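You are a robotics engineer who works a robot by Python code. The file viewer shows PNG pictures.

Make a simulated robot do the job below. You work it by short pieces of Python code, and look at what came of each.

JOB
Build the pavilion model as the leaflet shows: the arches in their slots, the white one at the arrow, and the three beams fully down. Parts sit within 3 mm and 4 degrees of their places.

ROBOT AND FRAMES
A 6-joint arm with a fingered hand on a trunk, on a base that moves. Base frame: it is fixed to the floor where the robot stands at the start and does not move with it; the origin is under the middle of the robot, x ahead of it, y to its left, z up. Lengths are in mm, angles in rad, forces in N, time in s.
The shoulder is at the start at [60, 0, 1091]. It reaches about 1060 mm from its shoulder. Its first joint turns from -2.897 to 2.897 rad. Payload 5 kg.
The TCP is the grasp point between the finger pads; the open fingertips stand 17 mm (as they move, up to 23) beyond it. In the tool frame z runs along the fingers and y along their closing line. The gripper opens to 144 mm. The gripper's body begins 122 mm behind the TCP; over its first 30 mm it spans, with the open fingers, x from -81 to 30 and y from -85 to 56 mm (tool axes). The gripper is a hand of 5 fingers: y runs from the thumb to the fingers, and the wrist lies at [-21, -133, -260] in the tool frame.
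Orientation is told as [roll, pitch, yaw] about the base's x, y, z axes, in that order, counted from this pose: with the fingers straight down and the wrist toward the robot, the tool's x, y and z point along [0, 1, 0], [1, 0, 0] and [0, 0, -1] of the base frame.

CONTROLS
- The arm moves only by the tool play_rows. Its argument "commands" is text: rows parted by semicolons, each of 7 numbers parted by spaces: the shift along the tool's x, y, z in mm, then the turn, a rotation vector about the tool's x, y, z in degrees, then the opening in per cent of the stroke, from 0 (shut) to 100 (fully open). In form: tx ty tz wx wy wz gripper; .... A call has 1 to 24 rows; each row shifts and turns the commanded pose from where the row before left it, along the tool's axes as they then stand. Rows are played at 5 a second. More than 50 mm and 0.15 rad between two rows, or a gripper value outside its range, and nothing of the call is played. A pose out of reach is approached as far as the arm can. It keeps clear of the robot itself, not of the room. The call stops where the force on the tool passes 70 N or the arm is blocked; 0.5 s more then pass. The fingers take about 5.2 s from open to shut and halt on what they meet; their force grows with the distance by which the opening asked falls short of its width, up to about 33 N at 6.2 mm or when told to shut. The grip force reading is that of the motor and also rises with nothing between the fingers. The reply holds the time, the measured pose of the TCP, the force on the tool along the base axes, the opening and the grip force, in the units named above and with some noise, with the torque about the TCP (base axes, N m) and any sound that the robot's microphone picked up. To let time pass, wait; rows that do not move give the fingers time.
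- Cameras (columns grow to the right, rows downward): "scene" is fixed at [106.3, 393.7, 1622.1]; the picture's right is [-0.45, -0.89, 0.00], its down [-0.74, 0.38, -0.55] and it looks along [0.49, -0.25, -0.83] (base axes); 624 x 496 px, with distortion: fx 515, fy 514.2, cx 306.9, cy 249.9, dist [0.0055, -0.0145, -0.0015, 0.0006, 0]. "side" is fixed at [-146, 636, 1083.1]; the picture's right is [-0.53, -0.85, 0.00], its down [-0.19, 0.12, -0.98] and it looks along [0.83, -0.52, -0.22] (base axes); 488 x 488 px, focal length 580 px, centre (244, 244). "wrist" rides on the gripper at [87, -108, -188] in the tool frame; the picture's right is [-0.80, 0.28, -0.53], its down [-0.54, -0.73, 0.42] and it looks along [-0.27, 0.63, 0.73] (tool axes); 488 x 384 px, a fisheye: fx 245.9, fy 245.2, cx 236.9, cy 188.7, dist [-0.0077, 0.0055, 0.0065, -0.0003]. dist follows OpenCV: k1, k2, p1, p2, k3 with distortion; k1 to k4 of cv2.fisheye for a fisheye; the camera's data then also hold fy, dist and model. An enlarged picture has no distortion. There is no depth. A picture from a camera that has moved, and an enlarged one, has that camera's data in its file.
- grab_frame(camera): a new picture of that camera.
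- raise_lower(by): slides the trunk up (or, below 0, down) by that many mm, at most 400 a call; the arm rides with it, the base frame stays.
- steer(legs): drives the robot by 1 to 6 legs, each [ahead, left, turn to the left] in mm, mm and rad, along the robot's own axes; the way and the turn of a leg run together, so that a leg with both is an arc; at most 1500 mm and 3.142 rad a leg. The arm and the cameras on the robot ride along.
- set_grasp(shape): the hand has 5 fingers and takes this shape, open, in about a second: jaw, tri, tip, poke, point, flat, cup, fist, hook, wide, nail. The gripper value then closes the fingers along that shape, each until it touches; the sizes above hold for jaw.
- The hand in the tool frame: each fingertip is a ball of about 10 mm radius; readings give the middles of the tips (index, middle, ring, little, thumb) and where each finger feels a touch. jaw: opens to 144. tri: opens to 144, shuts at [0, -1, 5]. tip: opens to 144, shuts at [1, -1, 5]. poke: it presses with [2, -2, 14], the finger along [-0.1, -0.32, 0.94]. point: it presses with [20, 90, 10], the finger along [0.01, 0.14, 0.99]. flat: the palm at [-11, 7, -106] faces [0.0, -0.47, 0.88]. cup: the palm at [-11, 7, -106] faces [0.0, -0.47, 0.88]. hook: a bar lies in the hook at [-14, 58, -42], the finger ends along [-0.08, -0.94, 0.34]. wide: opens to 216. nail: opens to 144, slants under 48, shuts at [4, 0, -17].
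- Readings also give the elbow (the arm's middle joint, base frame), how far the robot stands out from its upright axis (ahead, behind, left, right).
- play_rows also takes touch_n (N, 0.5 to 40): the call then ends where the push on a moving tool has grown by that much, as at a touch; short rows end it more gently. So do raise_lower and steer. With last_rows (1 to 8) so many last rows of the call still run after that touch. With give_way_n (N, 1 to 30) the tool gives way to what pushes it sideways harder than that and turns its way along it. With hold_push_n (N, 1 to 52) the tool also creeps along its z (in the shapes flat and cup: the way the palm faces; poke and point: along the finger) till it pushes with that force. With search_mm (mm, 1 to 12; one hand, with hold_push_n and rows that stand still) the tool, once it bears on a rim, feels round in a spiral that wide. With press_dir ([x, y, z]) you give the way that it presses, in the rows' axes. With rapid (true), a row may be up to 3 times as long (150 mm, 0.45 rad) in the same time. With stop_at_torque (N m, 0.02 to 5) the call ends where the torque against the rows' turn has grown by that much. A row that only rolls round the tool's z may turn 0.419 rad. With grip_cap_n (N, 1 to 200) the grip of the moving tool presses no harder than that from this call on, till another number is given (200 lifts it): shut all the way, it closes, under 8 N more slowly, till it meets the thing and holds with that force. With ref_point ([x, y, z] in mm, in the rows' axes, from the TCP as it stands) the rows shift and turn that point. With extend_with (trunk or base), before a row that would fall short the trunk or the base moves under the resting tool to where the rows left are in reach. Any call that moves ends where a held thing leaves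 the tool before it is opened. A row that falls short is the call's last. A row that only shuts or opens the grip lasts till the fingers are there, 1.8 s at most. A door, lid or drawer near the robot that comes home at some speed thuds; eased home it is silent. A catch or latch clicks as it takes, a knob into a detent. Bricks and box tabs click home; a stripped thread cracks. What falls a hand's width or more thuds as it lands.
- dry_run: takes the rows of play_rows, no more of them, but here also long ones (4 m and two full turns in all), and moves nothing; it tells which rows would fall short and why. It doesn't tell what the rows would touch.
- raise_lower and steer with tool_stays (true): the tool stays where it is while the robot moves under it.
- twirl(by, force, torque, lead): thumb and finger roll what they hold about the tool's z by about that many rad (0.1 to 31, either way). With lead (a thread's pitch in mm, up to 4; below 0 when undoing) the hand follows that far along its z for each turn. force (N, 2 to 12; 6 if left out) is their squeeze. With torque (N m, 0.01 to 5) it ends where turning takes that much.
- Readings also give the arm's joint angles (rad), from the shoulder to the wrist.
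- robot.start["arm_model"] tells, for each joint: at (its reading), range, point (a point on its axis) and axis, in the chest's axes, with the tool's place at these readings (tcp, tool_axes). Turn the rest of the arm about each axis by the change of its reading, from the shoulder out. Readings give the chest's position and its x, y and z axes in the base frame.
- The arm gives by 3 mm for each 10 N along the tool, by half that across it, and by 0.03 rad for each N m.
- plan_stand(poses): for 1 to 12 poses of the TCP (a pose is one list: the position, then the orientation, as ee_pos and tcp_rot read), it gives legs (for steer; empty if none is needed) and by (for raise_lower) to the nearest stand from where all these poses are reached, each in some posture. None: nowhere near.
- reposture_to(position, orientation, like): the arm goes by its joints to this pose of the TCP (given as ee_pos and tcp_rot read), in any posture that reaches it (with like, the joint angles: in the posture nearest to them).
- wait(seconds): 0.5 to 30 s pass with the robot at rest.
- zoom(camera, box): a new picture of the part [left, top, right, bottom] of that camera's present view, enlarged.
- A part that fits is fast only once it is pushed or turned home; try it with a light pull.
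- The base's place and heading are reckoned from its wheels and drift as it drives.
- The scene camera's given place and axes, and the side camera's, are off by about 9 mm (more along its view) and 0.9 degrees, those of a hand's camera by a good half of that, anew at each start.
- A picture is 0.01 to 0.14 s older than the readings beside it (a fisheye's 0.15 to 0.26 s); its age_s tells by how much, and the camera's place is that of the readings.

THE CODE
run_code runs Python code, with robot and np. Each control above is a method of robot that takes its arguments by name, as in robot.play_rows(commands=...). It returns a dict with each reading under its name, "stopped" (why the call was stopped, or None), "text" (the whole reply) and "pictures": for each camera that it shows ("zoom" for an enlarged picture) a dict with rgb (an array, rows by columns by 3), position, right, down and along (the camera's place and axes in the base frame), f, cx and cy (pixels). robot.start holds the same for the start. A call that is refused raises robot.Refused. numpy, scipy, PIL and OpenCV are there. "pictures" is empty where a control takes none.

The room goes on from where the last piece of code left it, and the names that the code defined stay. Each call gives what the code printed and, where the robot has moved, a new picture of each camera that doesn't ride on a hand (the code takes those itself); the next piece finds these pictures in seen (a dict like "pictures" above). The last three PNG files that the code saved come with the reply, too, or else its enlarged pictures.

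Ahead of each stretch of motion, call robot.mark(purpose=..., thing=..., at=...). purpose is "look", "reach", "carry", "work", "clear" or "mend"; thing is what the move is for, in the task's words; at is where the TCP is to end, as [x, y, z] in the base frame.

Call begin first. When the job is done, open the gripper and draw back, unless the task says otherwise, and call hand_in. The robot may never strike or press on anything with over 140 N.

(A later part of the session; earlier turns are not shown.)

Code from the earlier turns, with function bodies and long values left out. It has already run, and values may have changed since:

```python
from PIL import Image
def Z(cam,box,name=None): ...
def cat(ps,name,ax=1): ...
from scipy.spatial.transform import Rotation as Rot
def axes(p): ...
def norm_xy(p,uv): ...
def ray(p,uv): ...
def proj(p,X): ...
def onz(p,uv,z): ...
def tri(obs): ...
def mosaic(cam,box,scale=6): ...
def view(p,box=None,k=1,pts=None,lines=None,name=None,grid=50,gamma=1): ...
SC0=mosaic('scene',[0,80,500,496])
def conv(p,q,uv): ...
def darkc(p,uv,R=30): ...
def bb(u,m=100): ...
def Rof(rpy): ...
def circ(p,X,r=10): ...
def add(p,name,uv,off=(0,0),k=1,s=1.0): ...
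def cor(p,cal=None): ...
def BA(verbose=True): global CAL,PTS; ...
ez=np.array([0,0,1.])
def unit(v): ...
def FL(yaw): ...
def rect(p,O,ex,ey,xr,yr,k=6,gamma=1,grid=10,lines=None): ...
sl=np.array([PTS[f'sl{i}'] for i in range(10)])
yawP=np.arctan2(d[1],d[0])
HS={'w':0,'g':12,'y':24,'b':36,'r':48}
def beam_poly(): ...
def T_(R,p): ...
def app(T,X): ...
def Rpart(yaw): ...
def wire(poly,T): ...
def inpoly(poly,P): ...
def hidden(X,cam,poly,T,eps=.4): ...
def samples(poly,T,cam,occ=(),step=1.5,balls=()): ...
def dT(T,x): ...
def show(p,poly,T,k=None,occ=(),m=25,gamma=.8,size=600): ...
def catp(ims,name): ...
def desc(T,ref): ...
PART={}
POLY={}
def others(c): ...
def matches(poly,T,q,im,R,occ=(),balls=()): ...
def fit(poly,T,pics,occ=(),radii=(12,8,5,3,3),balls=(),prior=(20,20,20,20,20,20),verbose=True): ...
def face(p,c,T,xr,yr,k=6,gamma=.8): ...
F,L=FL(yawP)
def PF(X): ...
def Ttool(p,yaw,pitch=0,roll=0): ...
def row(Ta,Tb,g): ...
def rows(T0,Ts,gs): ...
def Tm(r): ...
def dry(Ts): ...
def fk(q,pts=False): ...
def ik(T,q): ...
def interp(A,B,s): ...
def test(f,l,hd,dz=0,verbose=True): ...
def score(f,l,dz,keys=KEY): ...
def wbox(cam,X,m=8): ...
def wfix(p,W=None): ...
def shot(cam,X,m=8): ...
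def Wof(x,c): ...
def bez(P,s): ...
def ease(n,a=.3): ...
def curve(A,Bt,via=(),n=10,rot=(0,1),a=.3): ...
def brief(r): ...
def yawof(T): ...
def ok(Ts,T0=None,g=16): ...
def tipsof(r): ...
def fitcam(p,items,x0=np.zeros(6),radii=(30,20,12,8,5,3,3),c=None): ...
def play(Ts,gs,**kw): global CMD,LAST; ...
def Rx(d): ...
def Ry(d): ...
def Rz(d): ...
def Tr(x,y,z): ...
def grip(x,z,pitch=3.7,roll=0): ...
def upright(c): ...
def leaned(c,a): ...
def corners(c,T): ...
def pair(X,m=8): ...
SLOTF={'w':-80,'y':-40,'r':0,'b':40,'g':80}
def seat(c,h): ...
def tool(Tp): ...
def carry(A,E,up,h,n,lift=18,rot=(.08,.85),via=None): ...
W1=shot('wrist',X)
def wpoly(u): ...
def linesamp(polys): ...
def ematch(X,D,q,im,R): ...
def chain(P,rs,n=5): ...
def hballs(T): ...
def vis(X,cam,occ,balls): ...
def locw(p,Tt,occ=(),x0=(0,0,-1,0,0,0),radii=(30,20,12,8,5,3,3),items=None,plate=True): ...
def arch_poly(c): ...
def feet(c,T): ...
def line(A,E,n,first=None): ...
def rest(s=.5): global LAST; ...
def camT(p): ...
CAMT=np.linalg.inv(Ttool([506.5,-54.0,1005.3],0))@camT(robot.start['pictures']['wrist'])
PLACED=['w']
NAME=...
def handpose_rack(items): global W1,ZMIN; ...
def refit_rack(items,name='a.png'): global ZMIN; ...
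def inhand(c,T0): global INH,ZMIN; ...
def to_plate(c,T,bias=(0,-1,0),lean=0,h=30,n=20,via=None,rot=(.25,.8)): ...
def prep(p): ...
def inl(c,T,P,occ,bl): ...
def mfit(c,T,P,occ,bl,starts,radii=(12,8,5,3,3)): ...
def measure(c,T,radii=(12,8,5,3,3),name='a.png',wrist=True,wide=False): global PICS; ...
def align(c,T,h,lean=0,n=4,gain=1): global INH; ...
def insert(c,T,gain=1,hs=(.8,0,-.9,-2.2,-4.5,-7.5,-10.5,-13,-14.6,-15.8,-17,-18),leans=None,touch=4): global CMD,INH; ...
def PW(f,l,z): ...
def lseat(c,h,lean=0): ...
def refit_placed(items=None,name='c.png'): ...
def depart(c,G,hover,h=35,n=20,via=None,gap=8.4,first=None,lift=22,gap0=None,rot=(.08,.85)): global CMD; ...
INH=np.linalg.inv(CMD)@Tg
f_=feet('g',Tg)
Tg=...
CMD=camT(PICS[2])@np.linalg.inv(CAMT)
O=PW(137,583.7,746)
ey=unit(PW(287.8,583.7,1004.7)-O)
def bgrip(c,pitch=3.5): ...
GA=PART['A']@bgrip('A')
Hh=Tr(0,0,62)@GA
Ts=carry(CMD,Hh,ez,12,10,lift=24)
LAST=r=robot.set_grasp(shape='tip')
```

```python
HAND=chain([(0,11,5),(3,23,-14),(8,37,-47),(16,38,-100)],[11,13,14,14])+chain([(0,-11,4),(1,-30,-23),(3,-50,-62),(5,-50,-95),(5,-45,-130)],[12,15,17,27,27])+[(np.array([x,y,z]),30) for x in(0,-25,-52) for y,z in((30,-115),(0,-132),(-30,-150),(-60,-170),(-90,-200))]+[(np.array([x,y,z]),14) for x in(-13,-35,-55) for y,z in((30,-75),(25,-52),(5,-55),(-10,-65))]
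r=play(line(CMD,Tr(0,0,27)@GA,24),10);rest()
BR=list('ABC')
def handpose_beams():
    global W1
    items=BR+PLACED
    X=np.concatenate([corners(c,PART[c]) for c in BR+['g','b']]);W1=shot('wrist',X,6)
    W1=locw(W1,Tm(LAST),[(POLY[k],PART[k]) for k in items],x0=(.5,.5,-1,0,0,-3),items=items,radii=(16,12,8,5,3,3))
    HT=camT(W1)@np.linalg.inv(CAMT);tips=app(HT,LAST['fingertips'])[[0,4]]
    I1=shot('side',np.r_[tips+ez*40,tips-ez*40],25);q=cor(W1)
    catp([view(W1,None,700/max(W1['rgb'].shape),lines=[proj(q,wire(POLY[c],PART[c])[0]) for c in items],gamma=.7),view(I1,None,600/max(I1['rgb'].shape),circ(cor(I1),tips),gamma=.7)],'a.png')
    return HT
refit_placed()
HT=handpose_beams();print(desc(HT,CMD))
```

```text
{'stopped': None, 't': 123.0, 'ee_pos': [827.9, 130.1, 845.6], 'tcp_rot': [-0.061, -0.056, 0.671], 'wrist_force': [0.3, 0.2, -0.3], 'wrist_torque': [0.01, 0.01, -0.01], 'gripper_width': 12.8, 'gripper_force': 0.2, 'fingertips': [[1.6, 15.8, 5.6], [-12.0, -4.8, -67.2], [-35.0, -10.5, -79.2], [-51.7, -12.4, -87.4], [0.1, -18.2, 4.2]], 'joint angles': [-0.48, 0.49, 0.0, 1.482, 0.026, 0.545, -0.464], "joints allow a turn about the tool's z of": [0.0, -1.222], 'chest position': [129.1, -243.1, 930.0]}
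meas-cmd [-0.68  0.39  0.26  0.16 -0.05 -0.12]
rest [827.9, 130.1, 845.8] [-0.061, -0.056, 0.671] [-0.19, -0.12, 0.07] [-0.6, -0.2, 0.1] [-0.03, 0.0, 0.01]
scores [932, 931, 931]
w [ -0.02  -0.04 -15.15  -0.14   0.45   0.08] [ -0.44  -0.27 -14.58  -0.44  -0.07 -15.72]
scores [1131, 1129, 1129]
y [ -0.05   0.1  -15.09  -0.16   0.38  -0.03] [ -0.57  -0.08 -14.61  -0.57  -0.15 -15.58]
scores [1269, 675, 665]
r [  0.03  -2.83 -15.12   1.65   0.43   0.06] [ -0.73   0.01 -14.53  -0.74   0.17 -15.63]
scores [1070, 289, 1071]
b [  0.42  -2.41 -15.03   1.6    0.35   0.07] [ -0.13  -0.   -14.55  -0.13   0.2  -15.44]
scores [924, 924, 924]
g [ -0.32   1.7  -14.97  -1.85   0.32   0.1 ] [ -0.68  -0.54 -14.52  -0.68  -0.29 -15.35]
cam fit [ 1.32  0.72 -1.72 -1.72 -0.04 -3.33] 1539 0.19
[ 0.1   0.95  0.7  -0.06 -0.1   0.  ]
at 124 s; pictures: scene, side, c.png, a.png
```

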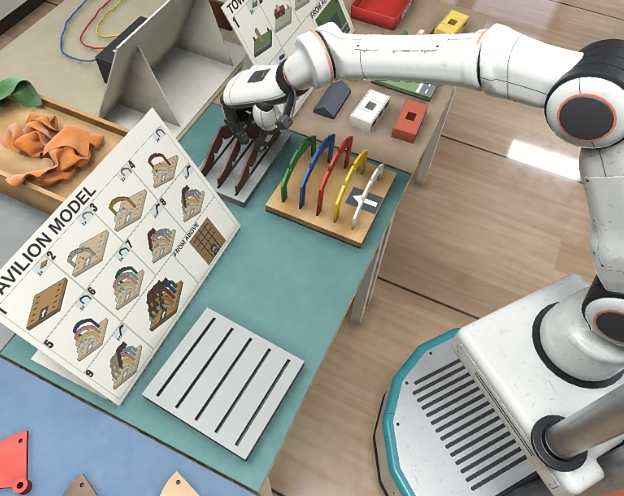

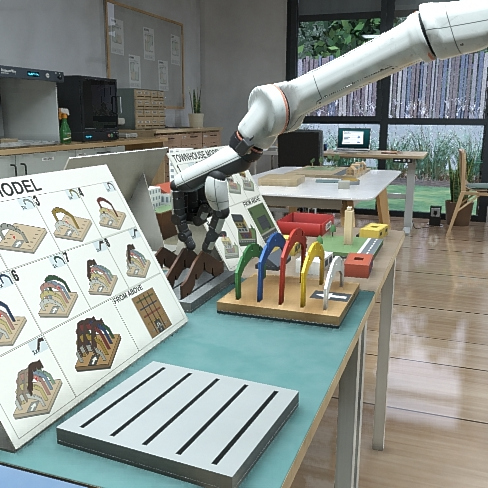

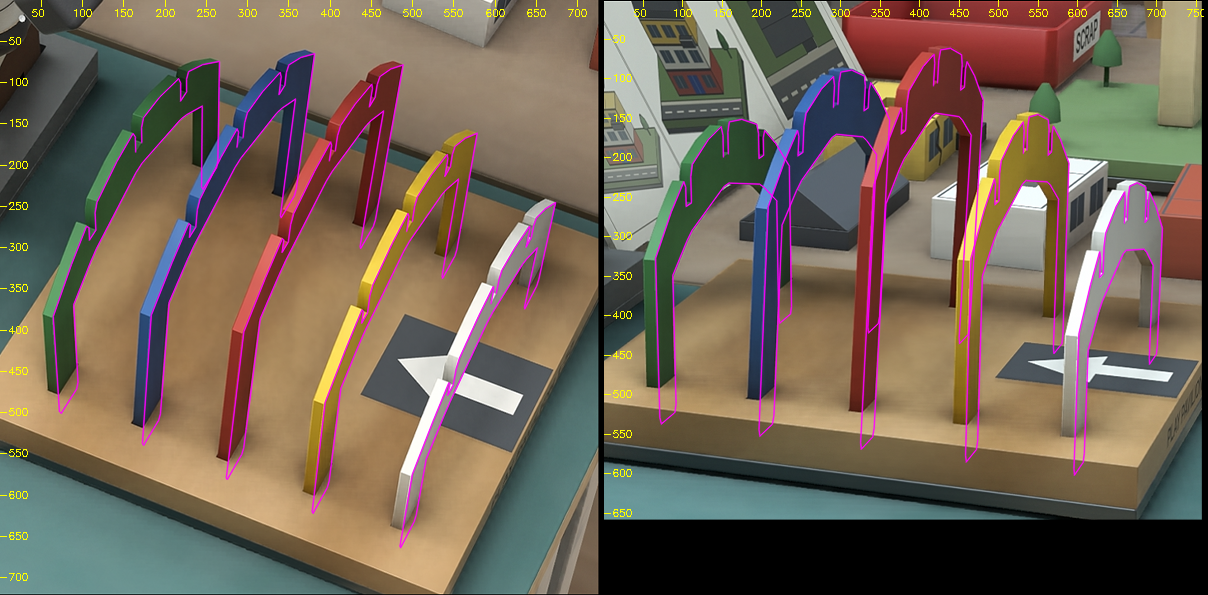

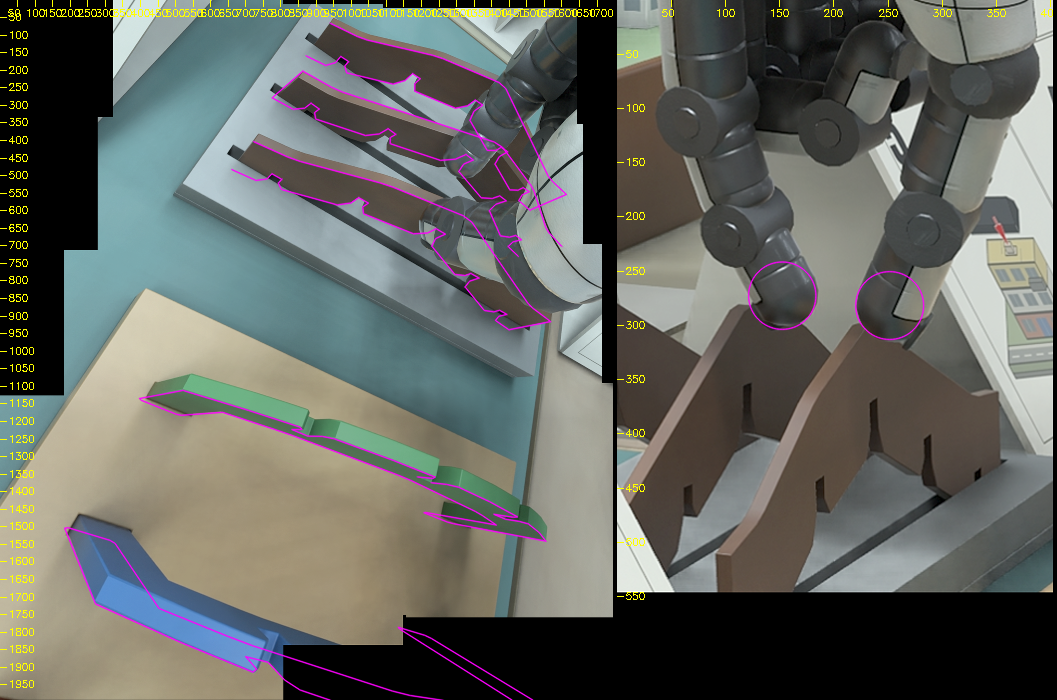

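```python
CMD=HT.copy();PIN=np.array([0.5,-1.0,4.5]);GA=PART['A']@bgrip('A')
r=play(curve(CMD,GA,[GA[:3,3]+ez*16,GA[:3,3]+ez*10],n=6,rot=(0,.6)),10)
r=play([CMD.copy()],0,grip_cap_n=20)
TA=inhand('A',PART['A'])
LANE={'A':-44.5,'B':0,'C':44.5}
def bseat(c,h,df=0):
    zz=22 if c=='B' else 12;N=np.array([PF(app(PART[k],[LANE[c],0,zz]))+[0,0,48-HS[k]] for k in 'wyrbg'])
    return T_(Rpart(yawP-np.pi/2),PW(df,N[:,1].mean(),N[:,2].mean()+h))
print(np.array([PF(app(PART[k],[LANE['A'],0,12])) for k in 'wyrbg']))
def sdist(X,poly,T):
    x=app(np.linalg.inv(T),X);P=x[:,[0,2]];a=poly;d=np.roll(poly,-1,0)-a
    t=np.clip(((P[:,None]-a)*d).sum(2)/(d*d).sum(1),0,1);e_=np.linalg.norm(P[:,None]-a-t[...,None]*d,axis=2).min(1)*~inpoly(poly,P)
    return np.hypot(e_,np.maximum(np.abs(x[:,1])-2.5,0))
BO=linesamp([np.c_[POLY['A'][:,0],0*POLY['A'][:,0],POLY['A'][:,1]]])[0]
def clear(Ts,c=None):
    out=[]
    for T in Ts:
        bl=hballs(T);C_=np.array([b_[0] for b_ in bl]);R_=np.array([b_[1] for b_ in bl])
        d1=min((sdist(C_,POLY[k],PART[k])-R_).min() for k in PART if k!=c)
        d2=min(sdist(app(T@INH,BO),POLY[k],PART[k]).min()-2.5 for k in PART if k!=c) if c else 99
        out.append((*PF(T[:3,3]).round(),round(np.degrees(np.arctan2(T[1,1],T[0,1])-yawP)),round(d1),round(d2)))
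    return np.array(out)
def bcarry(c,T,n=24,hover=31,df=0,ztop=1000):
    E=tool(bseat(c,hover,df));p0=CMD[:3,3];e=E[:3,3]
    P=[p0+ez*30,[*p0[:2],ztop-20],[*(.6*p0+.4*e)[:2],ztop],[*e[:2],ztop],[*e[:2],ztop-25],e]
    X=np.r_[np.linspace(p0,P[0],20)[:-1],bez(P,np.linspace(0,1,400))];l=np.r_[0,np.cumsum(np.linalg.norm(np.diff(X,axis=0),axis=1))]
    out=[];s0=80/l[-1];s1=1-28/l[-1]
    for e_ in ease(n,.2):
        k=np.clip((e_-s0)/(s1-s0),0,1);k=.7*k+.3*k*k*(3-2*k);T=interp(CMD,E,k);T[:3,3]=[np.interp(e_*l[-1],l,X[:,i]) for i in range(3)];out.append(T)
    print('max turn',max(Rot.from_matrix(a[:3,:3].T@b_[:3,:3]).magnitude() for a,b_ in zip(out,out[1:])))
    return out
Ts=bcarry('A',TA,df=-.5);print(clear(Ts,'A'));print(ok(Ts))
```

```text
{'stopped': None, 't': 125.3, 'ee_pos': [827.0, 129.6, 819.4], 'tcp_rot': [-0.061, -0.056, 0.671], 'wrist_force': [0.2, -0.6, 0.0], 'wrist_torque': [-0.03, -0.01, -0.02], 'gripper_width': 12.8, 'gripper_force': 0.0, 'fingertips': [[1.6, 15.8, 5.6], [-12.0, -4.8, -67.2], [-35.0, -10.5, -79.2], [-51.7, -12.4, -87.4], [0.1, -18.2, 4.2]], 'joint angles': [-0.478, 0.515, 0.0, 1.515, 0.066, 0.48, -0.473], "joints allow a turn about the tool's z of": [0.0, 0.0], 'chest position': [129.1, -243.1, 930.0]}
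meas-cmd [ 0.74 -0.35  0.04 -0.06 -0.1   0.  ]
{'stopped': None, 't': 126.6, 'ee_pos': [827.3, 129.4, 819.3], 'tcp_rot': [-0.06, -0.059, 0.668], 'wrist_force': [1.0, 0.0, 0.2], 'mean force': [0.02, 0.0, 0.25], 'wrist_torque': [0.01, 0.01, -0.14], 'gripper_width': 0.9, 'gripper_force': 19.7, 'fingertips': [[7.6, 9.5, 5.9], [-11.9, -5.4, -75.3], [-35.7, -9.8, -84.9], [-50.9, -10.2, -93.6], [4.1, -9.4, 4.1]], 'touch': [[7.4, 1.6, 5.6], None, None, None, [4.1, -1.6, 5.1]], 'joint angles': [-0.478, 0.515, 0.0, 1.515, 0.065, 0.478, -0.469], "joints allow a turn about the tool's z of": [0.0, 0.0], 'chest position': [129.1, -243.1, 930.0]}
meas-cmd [-0.34  0.1   0.13 -0.16  0.05  0.18]
fit [('scene', 261, 0.23), ('side', 408, 0.24)]
held [-1.95  0.66  0.54 -0.66  0.11  0.2 ]
[[-80.1   44.42 814.48]
 [-39.86  44.47 838.48]
 [ -3.23  44.38 862.49]
 [ 37.21  44.   850.51]
 [ 82.05  44.75 826.55]]
max turn 0.1379825361891197
[[182.  23. 821.   0.  13.  38.]
 [182.  23. 827.   0.  16.  38.]
 [182.  23. 836.   0.  20.  38.]
 [182.  23. 849.   0.  27.  38.]
 [181.  23. 866.   0.  38.  39.]
 [180.  23. 883.   0.  52.  43.]
 [176.  24. 901.   0.  68.  53.]
 [171.  24. 918.  -6.  85.  71.]
 [164.  25. 934. -12.  95.  65.]
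 [154.  27. 948. -18. 101.  56.]
 [141.  28. 961. -26. 107.  53.]
 [127.  30. 971. -33. 112.  43.]
 [111.  32. 979. -41. 110.  37.]
 [ 94.  34. 983. -49. 108.  27.]
 [ 76.  37. 985. -57. 105.  25.]
 [ 59.  39. 984. -65. 101.  31.]
 [ 42.  41. 979. -72.  92.  38.]
 [ 28.  43. 969. -79.  77.  39.]
 [ 20.  44. 953. -85.  60.  32.]
 [ 16.  44. 937. -90.  43.  21.]
 [ 16.  44. 924. -90.  31.  11.]
 [ 16.  44. 915. -90.  23.   5.]
 [ 16.  44. 909. -90.  19.   2.]
 [ 16.  44. 907. -90.  17.   1.]]
None
at 127 s; pictures: scene, side, b.png
```

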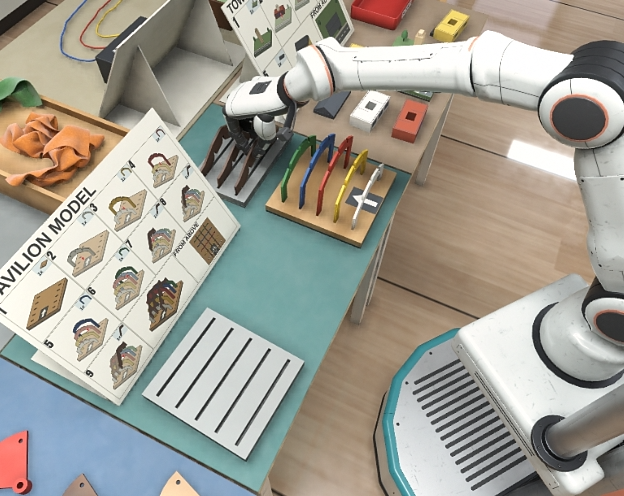

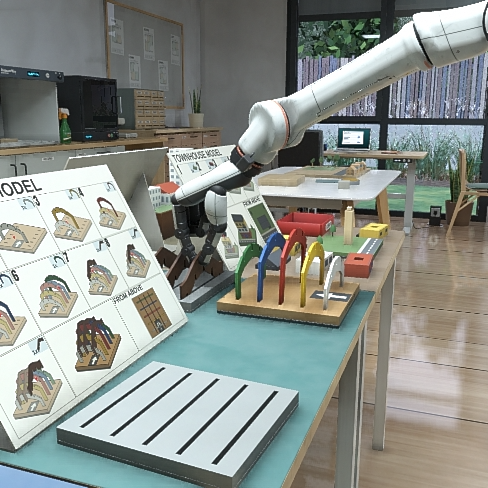

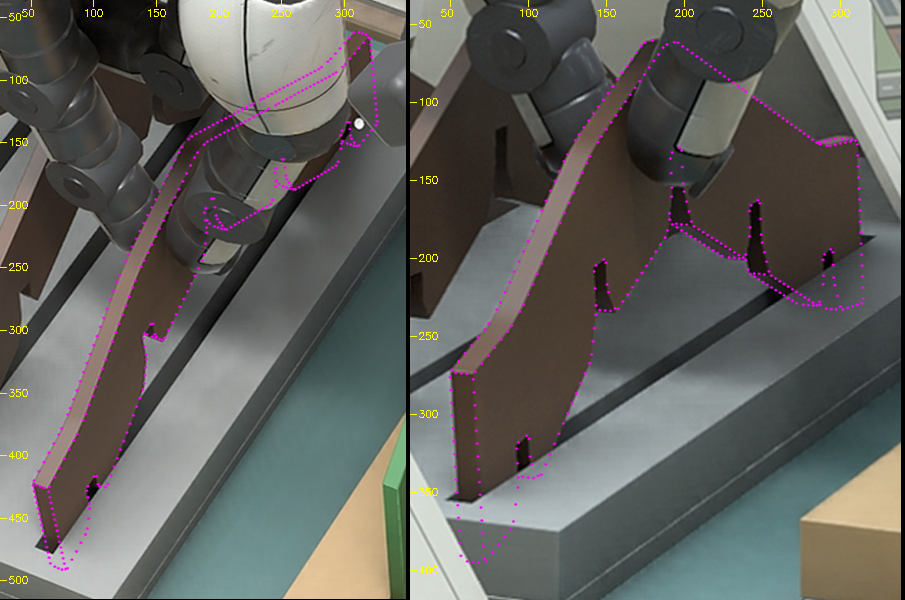

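```python
r=play([CMD.copy()]*3,0,grip_cap_n=8)
```

```text
{'stopped': None, 't': 127.7, 'ee_pos': [827.0, 129.6, 819.3], 'tcp_rot': [-0.058, -0.058, 0.671], 'wrist_force': [-0.3, -1.0, 0.6], 'mean force': [0.01, -0.25, -0.08], 'wrist_torque': [-0.01, -0.01, -0.02], 'gripper_width': 0.7, 'gripper_force': 8.6, 'fingertips': [[1.5, 9.7, 6.2], [-11.8, -3.1, -84.0], [-34.5, -5.6, -92.5], [-53.2, -7.6, -100.5], [-0.7, -10.4, 4.3]], 'touch': [[2.4, 3.3, 4.9], None, None, None, [-0.4, -3.0, 5.3]], 'joint angles': [-0.478, 0.515, 0.0, 1.515, 0.066, 0.48, -0.473], "joints allow a turn about the tool's z of": [0.0, 0.0], 'chest position': [129.1, -243.1, 930.0]}
meas-cmd [ 0.34 -0.11 -0.03  0.05  0.12 -0.17]
at 128 s; pictures: scene, side
```

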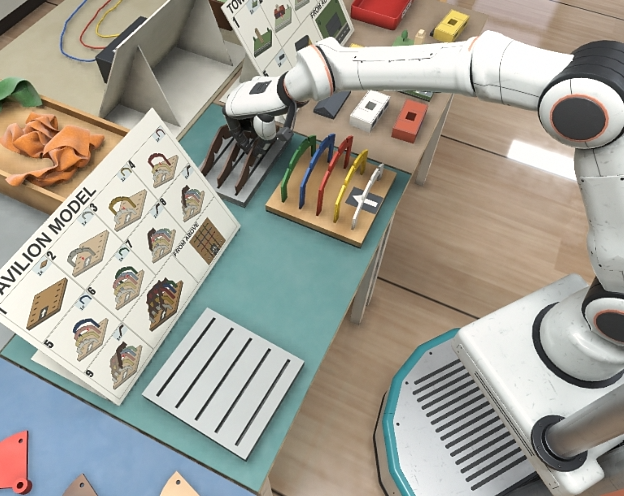

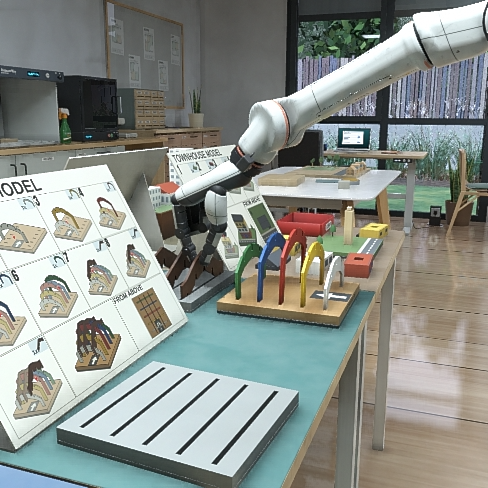

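```python
TA=inhand('A',PART['A'])
robot.mark(purpose='carry',thing='first beam',at=tool(bseat('A',0))[:3,3].tolist())
r=play(line(CMD,Tr(0,0,30)@CMD,5),0);rest()
BWIDE=[Tr(-18,0,10)@Rz(a)@Rx(b_)@Ry(c_)@Tr(18,0,-10) for a in(0,-2.5,2.5,-5,5) for b_,c_ in((0,0),(0,2),(-3,0))]
def bair(c):
    T0=CMD@INH;P=pair(corners(c,T0),16);T=mfit(c,T0,P,others(c),hballs(CMD),BWIDE);T=fit(POLY[c],T,P,others(c),(5,3,3),hballs(CMD));print('slip',desc(T,T0))
    catp([show(p,POLY[c],T,m=50) for p in P],'a.png');return T
TA=bair('A')
```

```text
fit [('scene', 257, 0.28), ('side', 401, 0.26)]
held [ 0.12  0.33  0.65 -0.27 -0.33  0.23]
{'stopped': None, 't': 129.1, 'ee_pos': [828.2, 129.1, 851.1], 'tcp_rot': [-0.06, -0.059, 0.671], 'wrist_force': [0.5, -0.3, 0.5], 'wrist_torque': [0.01, 0.02, -0.02], 'gripper_width': 0.0, 'gripper_force': 8.0, 'fingertips': [[2.9, 10.9, 6.2], [-11.8, -3.1, -84.0], [-34.5, -5.6, -92.5], [-53.2, -7.6, -100.5], [0.5, -10.1, 5.3]], 'touch': [[2.6, 3.4, 6.4], None, None, None, [0.6, -1.8, 4.7]], 'joint angles': [-0.476, 0.485, 0.0, 1.48, 0.026, 0.552, -0.469], "joints allow a turn about the tool's z of": [0.0, -1.222], 'chest position': [129.1, -243.1, 930.0]}
meas-cmd [-1.21  0.74 -1.69 -0.06 -0.11  0.  ]
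rest [828.1, 129.1, 850.7] [-0.06, -0.059, 0.671] [-0.14, -0.15, -0.28] [0.1, -0.6, 0.8] [0.01, 0.02, 0.01]
scores [769, 772, 773, 262, 276, 774, 769, 769, 772, 217, 192, 245, 768, 709, 325]
fit [('scene', 313, 0.27), ('side', 512, 0.29)]
slip [ 0.41  0.79  0.04 -0.98 -0.07  1.46]
at 130 s; pictures: scene, side, b.png, a.png
```

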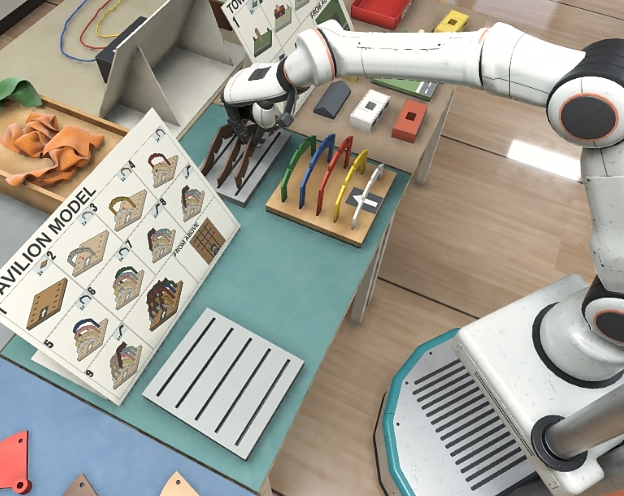

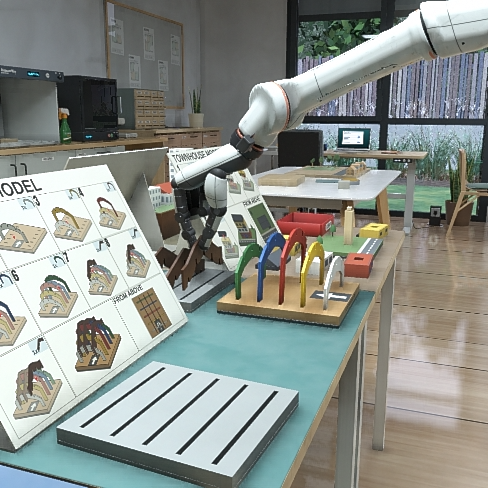

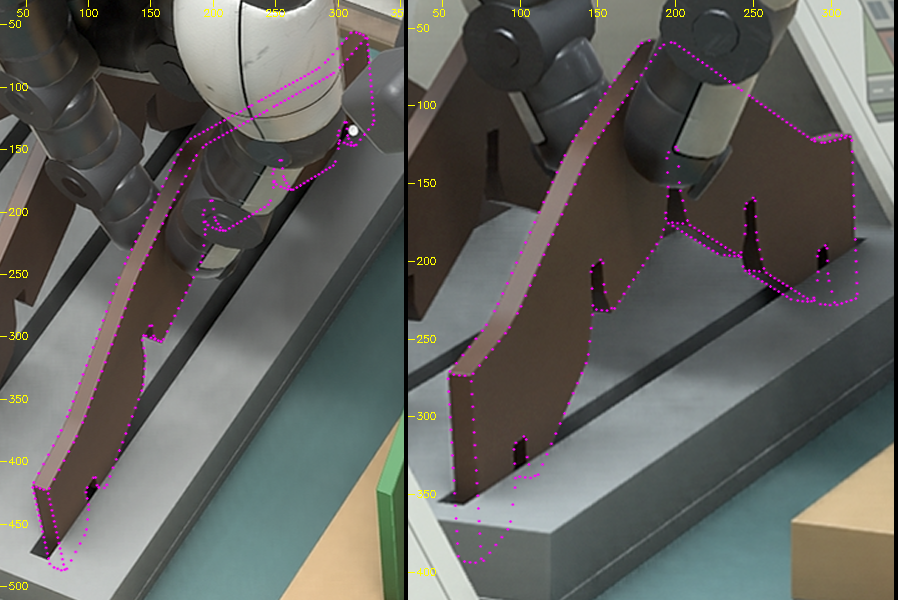

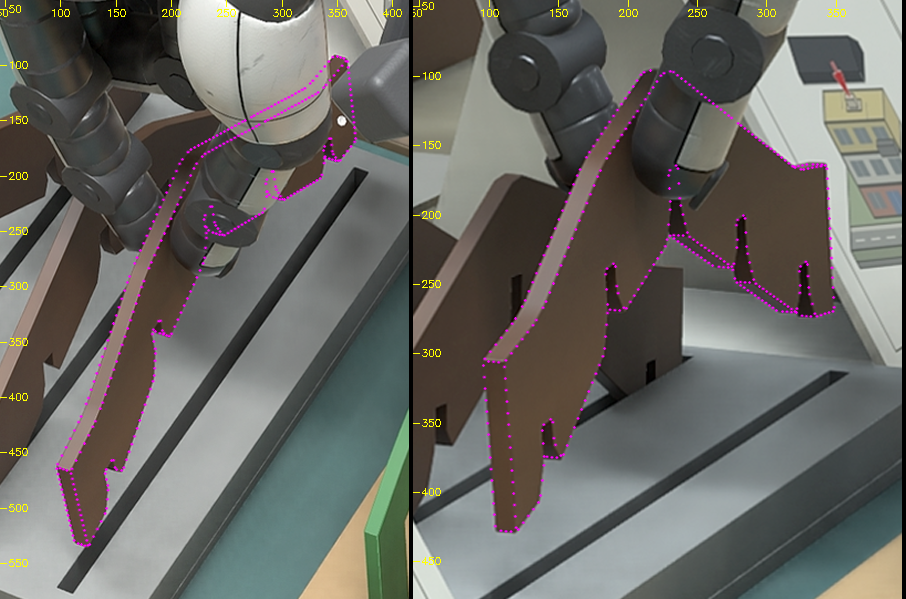

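```python
INH=np.linalg.inv(CMD)@TA
def bcarry(c,n=22,hover=38,df=0,ztop=995,lift=30):
    E=tool(bseat(c,hover,df));p0=CMD[:3,3];e=E[:3,3]
    P=[p0+ez*lift,[*p0[:2],ztop-25],[*(.6*p0+.4*e)[:2],ztop],[*e[:2],ztop],[*e[:2],ztop-25],e]
    X=np.r_[np.linspace(p0,P[0],20)[:-1],bez(P,np.linspace(0,1,400))];l=np.r_[0,np.cumsum(np.linalg.norm(np.diff(X,axis=0),axis=1))]
    out=[];s0=(lift+40)/l[-1];s1=1-20/l[-1]
    for e_ in ease(n,.2):
        k=np.clip((e_-s0)/(s1-s0),0,1);k=.7*k+.3*k*k*(3-2*k);T=interp(CMD,E,k);T[:3,3]=[np.interp(e_*l[-1],l,X[:,i]) for i in range(3)];out.append(T)
    mt=max(Rot.from_matrix(a[:3,:3].T@b_[:3,:3]).magnitude() for a,b_ in zip(out,out[1:]));print('max turn',mt);assert mt<.15
    return out
Ts=bcarry('A',df=-.5,lift=1);cl=clear(Ts,'A');print(cl[:,-1]);assert cl[:-4,-1].min()>14
r=play(Ts,0);rest();BR.remove('A')
def notches(c,T):
    zz=22 if c=='B' else 12
    return np.array([PF(app(T,[-SLOTF[k],0,HS[k]-48]))-PF(app(PART[k],[LANE[c],0,zz])) for k in 'wyrbg'])
def bmeasure(c,T,wide=False,name='a.png'):
    global PICS
    X=corners(c,T);occ=[(POLY[k],PART[k]) for k in PLACED if k!=c];bl=hballs(CMD)
    P=pair(X,14)
    W=shot('wrist',np.r_[X,sl],10);W=locw(W,Tm(LAST),occ+[(POLY[c],T)],x0=(.5,.5,-1,0,0,-3),items=[k for k in PLACED if k!=c]);P=P+[W]
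    T=mfit(c,T,P,occ,bl,BWIDE[:9] if wide else [np.eye(4)],(18,12,8,5,3) if wide else (12,8,5,3))
    T=fit(POLY[c],T,P,occ,(5,3,3),bl)
    catp([show(p,POLY[c],T,m=50,occ=occ) for p in P],name);PICS=P
    print('pose',desc(T,bseat(c,0)));print('notch F,L,z\n',notches(c,T).T);return T
TA=bmeasure('A',CMD@INH,True)
```

```text
max turn 0.13175176555024443
[36. 37. 38. 41. 52. 66. 65. 54. 49. 43. 33. 27. 20. 24. 32. 37. 35. 27. 17. 10.  5.  4.]
{'stopped': None, 't': 134.4, 'ee_pos': [685.5, 44.5, 915.6], 'tcp_rot': [-0.001, -0.083, -0.934], 'wrist_force': [-0.3, -0.2, 0.1], 'wrist_torque': [0.01, -0.01, -0.01], 'gripper_width': 0.0, 'gripper_force': 8.4, 'fingertips': [[2.9, 10.9, 6.2], [-11.8, -3.1, -84.0], [-34.5, -5.6, -92.5], [-53.2, -7.6, -100.5], [-0.2, -10.6, 3.7]], 'touch': [[1.4, 3.2, 5.4], None, None, None, [1.1, -1.8, 4.8]], 'joint angles': [-0.796, 0.337, 0.0, 1.545, -1.258, 1.737, 1.365], "joints allow a turn about the tool's z of": [1.047, -1.396], 'chest position': [128.6, -243.0, 930.0]}
meas-cmd [-0.48  0.16  0.01  0.04 -0.54 -0.09]
rest [685.7, 43.7, 914.2] [0.007, -0.082, -0.933] [-0.03, 0.04, -0.39] [0.8, 0.2, -0.6] [0.01, -0.01, 0.0]
cam fit [ 0.27 -0.2  -0.87 -3.28  3.26 -2.34] 2009 0.28
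scores [1180, 1181, 1181, 1181, 1185, 1182, 1184, 1182, 1182]
fit [('scene', 481, 0.23), ('side', 549, 0.5), ('wrist', 251, 0.43)]
pose [ 0.62  2.23 37.47 -0.34 -0.16  0.14]
notch F,L,z
 [[-0.65 -0.83  2.6   2.13 -2.77]
 [-2.16 -2.25 -2.2  -1.66 -2.17]
 [37.71 37.6  37.48 37.34 37.19]]
at 135 s; pictures: scene, side, a.png
```

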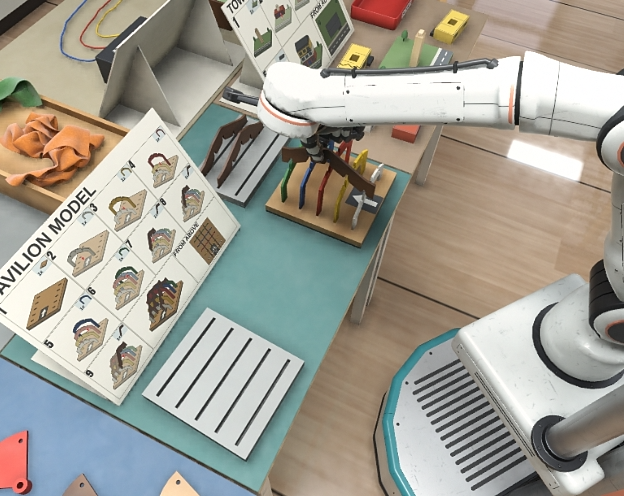

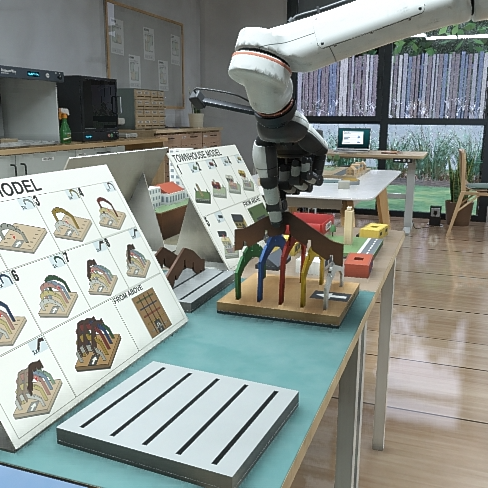

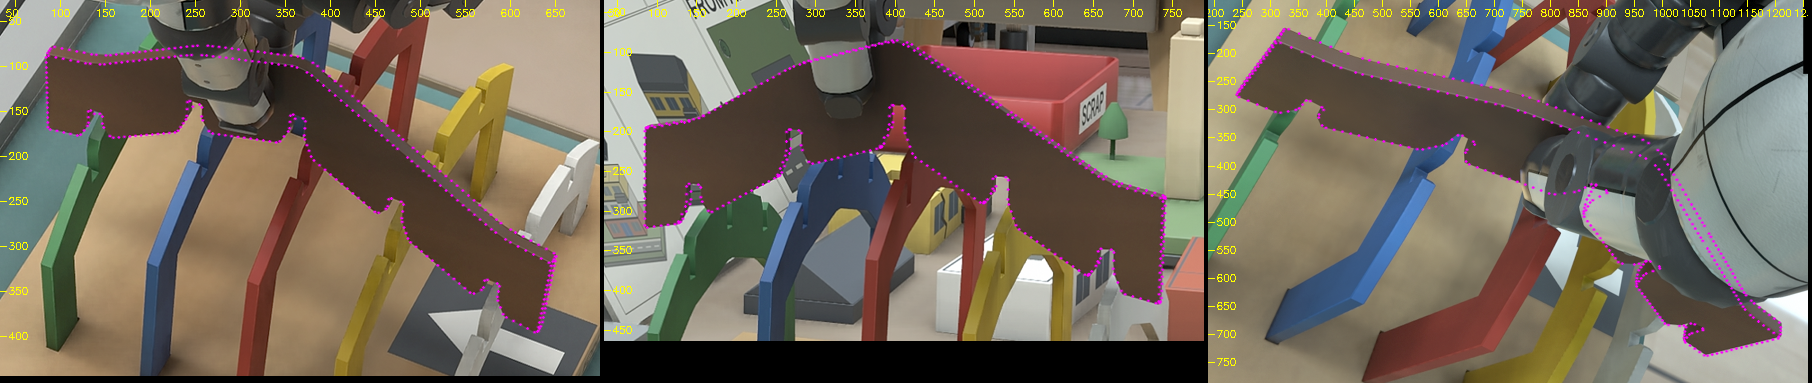

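```python
def binsert(c,T,df=0,touch=3.5):
    global INH
    INH=np.linalg.inv(CMD)@T
    hs=(34.5,29,23.5,19,15.5,12.5,10,7.7,5.6,3.7,2,.5,-.8,-2,-3)
    r=play([tool(bseat(c,h,df*np.clip(h/12,0,1))) for h in hs],0,touch_n=touch);rest()
    return bmeasure(c,CMD@INH,True)
TA=binsert('A',TA,-.5)
```

```text
{'stopped': "stopped in row 15: the force on the tool changed by as much as was asked; the commanded pose now lies on the row's line, as far along as the tool got", 't': 138.7, 'ee_pos': [684.9, 46.7, 876.3], 'tcp_rot': [0.008, -0.09, -0.931], 'wrist_force': [0.0, -1.3, 1.1], 'wrist_torque': [-0.01, -0.01, 0.02], 'gripper_width': 0.1, 'gripper_force': 7.8, 'fingertips': [[2.0, 10.6, 6.2], [-11.8, -3.1, -84.0], [-34.5, -5.6, -92.5], [-53.2, -7.6, -100.5], [-0.2, -10.6, 3.7]], 'touch': [[1.8, 2.6, 4.8], None, None, None, [0.6, -1.6, 4.4]], 'joint angles': [-0.803, 0.361, 0.0, 1.607, -1.236, 1.649, 1.473], "joints allow a turn about the tool's z of": [1.222, -1.396], 'chest position': [128.6, -243.0, 929.9], 'stopped in row 15': "the force on the tool changed by as much as was asked; the commanded pose now lies on the row's line, as far along as the tool got"}
meas-cmd [ 0.66 -0.34 -2.56 -0.12 -0.09 -0.27]
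CMD reset
rest [684.9, 46.7, 876.3] [0.008, -0.09, -0.931] [0.42, -0.1, 0.89] [0.4, 1.0, 0.9] [-0.01, 0.03, -0.01]
cam fit [ -2.12  -1.28  -1.81  17.28 -11.95  -4.26] 1239 0.34
scores [901, 900, 902, 904, 901, 900, 899, 902, 900]
fit [('scene', 399, 0.25), ('side', 437, 0.33), ('wrist', 125, 0.75)]
pose [-0.19 -0.55  0.44  1.91 -0.19 -0.27]
notch F,L,z
 [[ 0.13 -0.03  3.42  2.94 -1.98]
 [-0.69 -0.13  0.58  0.36 -1.38]
 [ 0.76  0.61  0.46  0.31  0.15]]
at 139 s; pictures: scene, side, a.png
```

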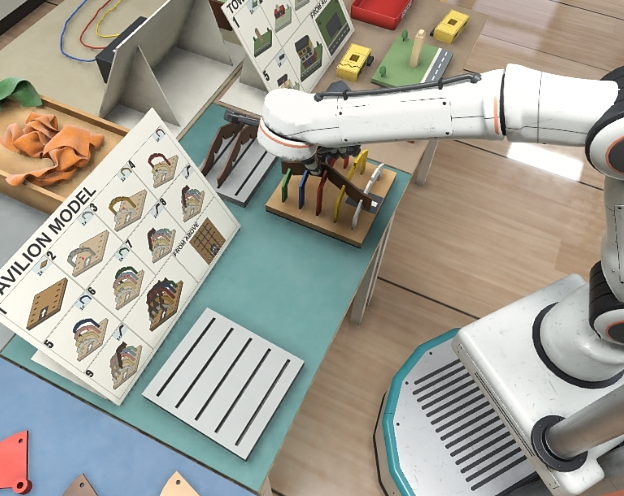

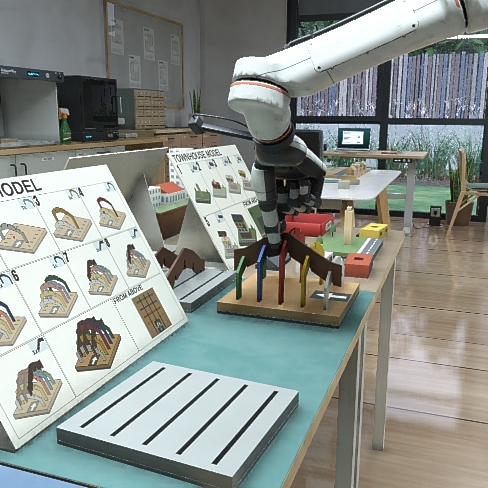

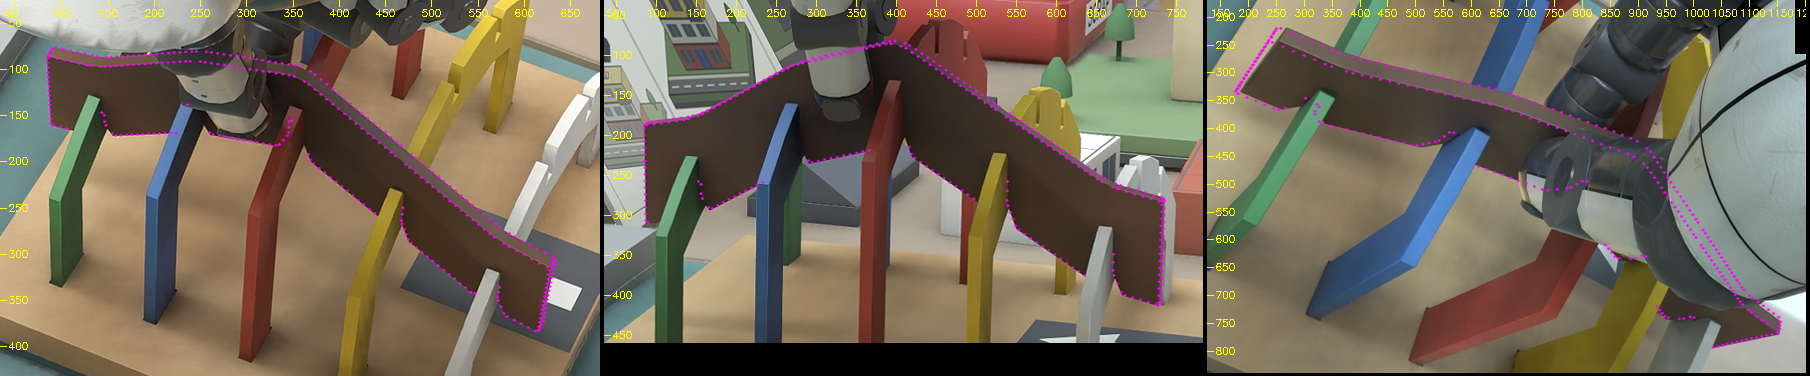

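```python
PART['A']=TA;PLACED.append('A')
refit_placed()
PART['A']=TA=bmeasure('A',TA,name='b.png')
assert notches('A',TA)[:,2].max()<1.2
CMD=camT(PICS[2])@np.linalg.inv(CAMT)
def to_beam(c,n=20,gap=9):
    G=PART[c]@bgrip(c,4.0)
    robot.mark(purpose='clear',thing=NAME[PLACED[-1]],at=(CMD[:3,3]+ez*35).tolist())
    Hh=Tr(0,0,28)@G;p0=CMD[:3,3];e=Hh[:3,3];zt=945
    P=[p0+ez*22,[*p0[:2],zt],[*(.5*p0+.5*e)[:2],zt],[*e[:2],zt-35],e]
    X=np.r_[np.linspace(p0,P[0],20)[:-1],bez(P,np.linspace(0,1,400))];l=np.r_[0,np.cumsum(np.linalg.norm(np.diff(X,axis=0),axis=1))]
    Ts=[];s0=36/l[-1];s1=1-8/l[-1]
    for e_ in ease(n,.2):
        k=np.clip((e_-s0)/(s1-s0),0,1);k=.7*k+.3*k*k*(3-2*k);T=interp(CMD,Hh,k);T[:3,3]=[np.interp(e_*l[-1],l,X[:,i]) for i in range(3)];Ts.append(T)
    cl=clear(Ts);print(cl[:,:5].tolist());assert cl[5:-2,4].min()>8
    r=play([CMD.copy()],gap);assert r['gripper_width']>9
    robot.mark(purpose='reach',thing=NAME[c],at=G[:3,3].tolist())
    r=play(Ts,gap);rest();return G
GB=to_beam('B',n=18)
HT=handpose_beams();print(desc(HT,CMD))
```

```text
scores [720, 720, 724]
w [  0.13  -0.09 -14.68  -0.04   0.28   0.02] [ -0.13  -0.15 -14.33  -0.13  -0.1  -15.03]
scores [882, 456, 884]
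y [ -0.42  -0.2  -14.98   0.11   0.1   -0.02] [ -0.55  -0.01 -14.85  -0.55  -0.07 -15.11]
scores [663, 660, 180]
r [ -1.27  -0.25 -14.15   0.09  -0.17  -0.02] [ -0.97  -0.07 -14.37  -0.97  -0.13 -13.94]
scores [437, 437, 114]
b [ -0.51  -0.07 -15.06   0.18  -0.21   0.  ] [ -0.19   0.2  -15.33  -0.19   0.21 -14.8 ]
scores [329, 258, 374]
g [  0.76  -0.   -15.66  -0.08   0.67   0.05] [  0.    -0.17 -14.81  -0.01  -0.03 -16.51]
cam fit [-0.22  1.27 -2.12 -6.89  4.24 -4.09] 1654 0.3
scores [988]
fit [('scene', 410, 0.25), ('side', 453, 0.38), ('wrist', 224, 0.47)]
pose [-0.06 -0.61  0.55  2.05 -0.07  0.02]
notch F,L,z
 [[ 0.14  0.26  0.31  0.15  0.01]
 [-0.72 -0.43 -0.47 -0.13  0.49]
 [ 0.34  0.71  0.03  0.93  0.82]]
[[18.0, 46.0, 880.0, -92.0, -4.0], [18.0, 46.0, 888.0, -92.0, -4.0], [19.0, 46.0, 902.0, -92.0, 5.0], [28.0, 43.0, 918.0, -89.0, 21.0], [45.0, 37.0, 927.0, -83.0, 34.0], [64.0, 31.0, 931.0, -76.0, 43.0], [83.0, 25.0, 931.0, -68.0, 52.0], [103.0, 19.0, 930.0, -60.0, 62.0], [122.0, 13.0, 927.0, -52.0, 67.0], [140.0, 7.0, 923.0, -43.0, 71.0], [159.0, 1.0, 917.0, -35.0, 77.0], [176.0, -4.0, 909.0, -26.0, 73.0], [193.0, -9.0, 899.0, -19.0, 58.0], [208.0, -14.0, 887.0, -11.0, 43.0], [220.0, -18.0, 871.0, -5.0, 29.0], [225.0, -19.0, 858.0, -1.0, 17.0], [226.0, -20.0, 850.0, 0.0, 10.0], [226.0, -20.0, 847.0, 0.0, 7.0]]
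{'stopped': None, 't': 140.7, 'ee_pos': [684.8, 46.8, 876.0], 'tcp_rot': [0.008, -0.09, -0.931], 'wrist_force': [-0.2, -0.3, -0.3], 'mean force': [0.19, -0.31, 0.32], 'wrist_torque': [0.01, -0.02, -0.03], 'gripper_width': 12.0, 'gripper_force': 0.1, 'fingertips': [[0.6, 16.8, 6.9], [-11.8, -4.7, -69.4], [-34.7, -9.0, -81.5], [-51.6, -10.8, -91.7], [-0.2, -18.2, 4.4]], 'joint angles': [-0.803, 0.361, 0.0, 1.607, -1.236, 1.649, 1.473], "joints allow a turn about the tool's z of": [1.222, -1.396], 'chest position': [128.6, -243.0, 930.0]}
meas-cmd [-0.02 -0.17  0.29 -0.   -0.   -0.  ]
{'stopped': None, 't': 144.6, 'ee_pos': [890.7, 122.6, 847.8], 'tcp_rot': [0.058, -0.07, 0.661], 'wrist_force': [0.4, -0.2, -0.2], 'wrist_torque': [-0.01, 0.02, -0.01], 'gripper_width': 12.0, 'gripper_force': 0.1, 'fingertips': [[0.6, 16.8, 6.9], [-11.6, -4.9, -66.6], [-35.5, -10.2, -79.4], [-50.7, -11.5, -88.2], [-0.2, -18.2, 4.4]], 'joint angles': [-0.379, 0.661, 0.0, 1.22, 0.222, 0.709, -0.698], "joints allow a turn about the tool's z of": [1.571, -0.873], 'chest position': [129.2, -243.2, 930.7]}
meas-cmd [-2.55  0.95 -0.8   0.13 -0.35  0.3 ]
rest [890.6, 122.7, 848.0] [0.062, -0.068, 0.658] [-0.1, 0.02, 0.12] [-0.1, -1.1, 0.1] [0.0, 0.03, -0.01]
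cam fit [ 0.8   0.34 -0.77 -4.8  -1.29 -3.13] 1236 0.31
[-0.58  0.49 -0.52 -0.11 -0.33  0.19]
at 145 s; pictures: scene, side, c.png, b.png, a.png
```

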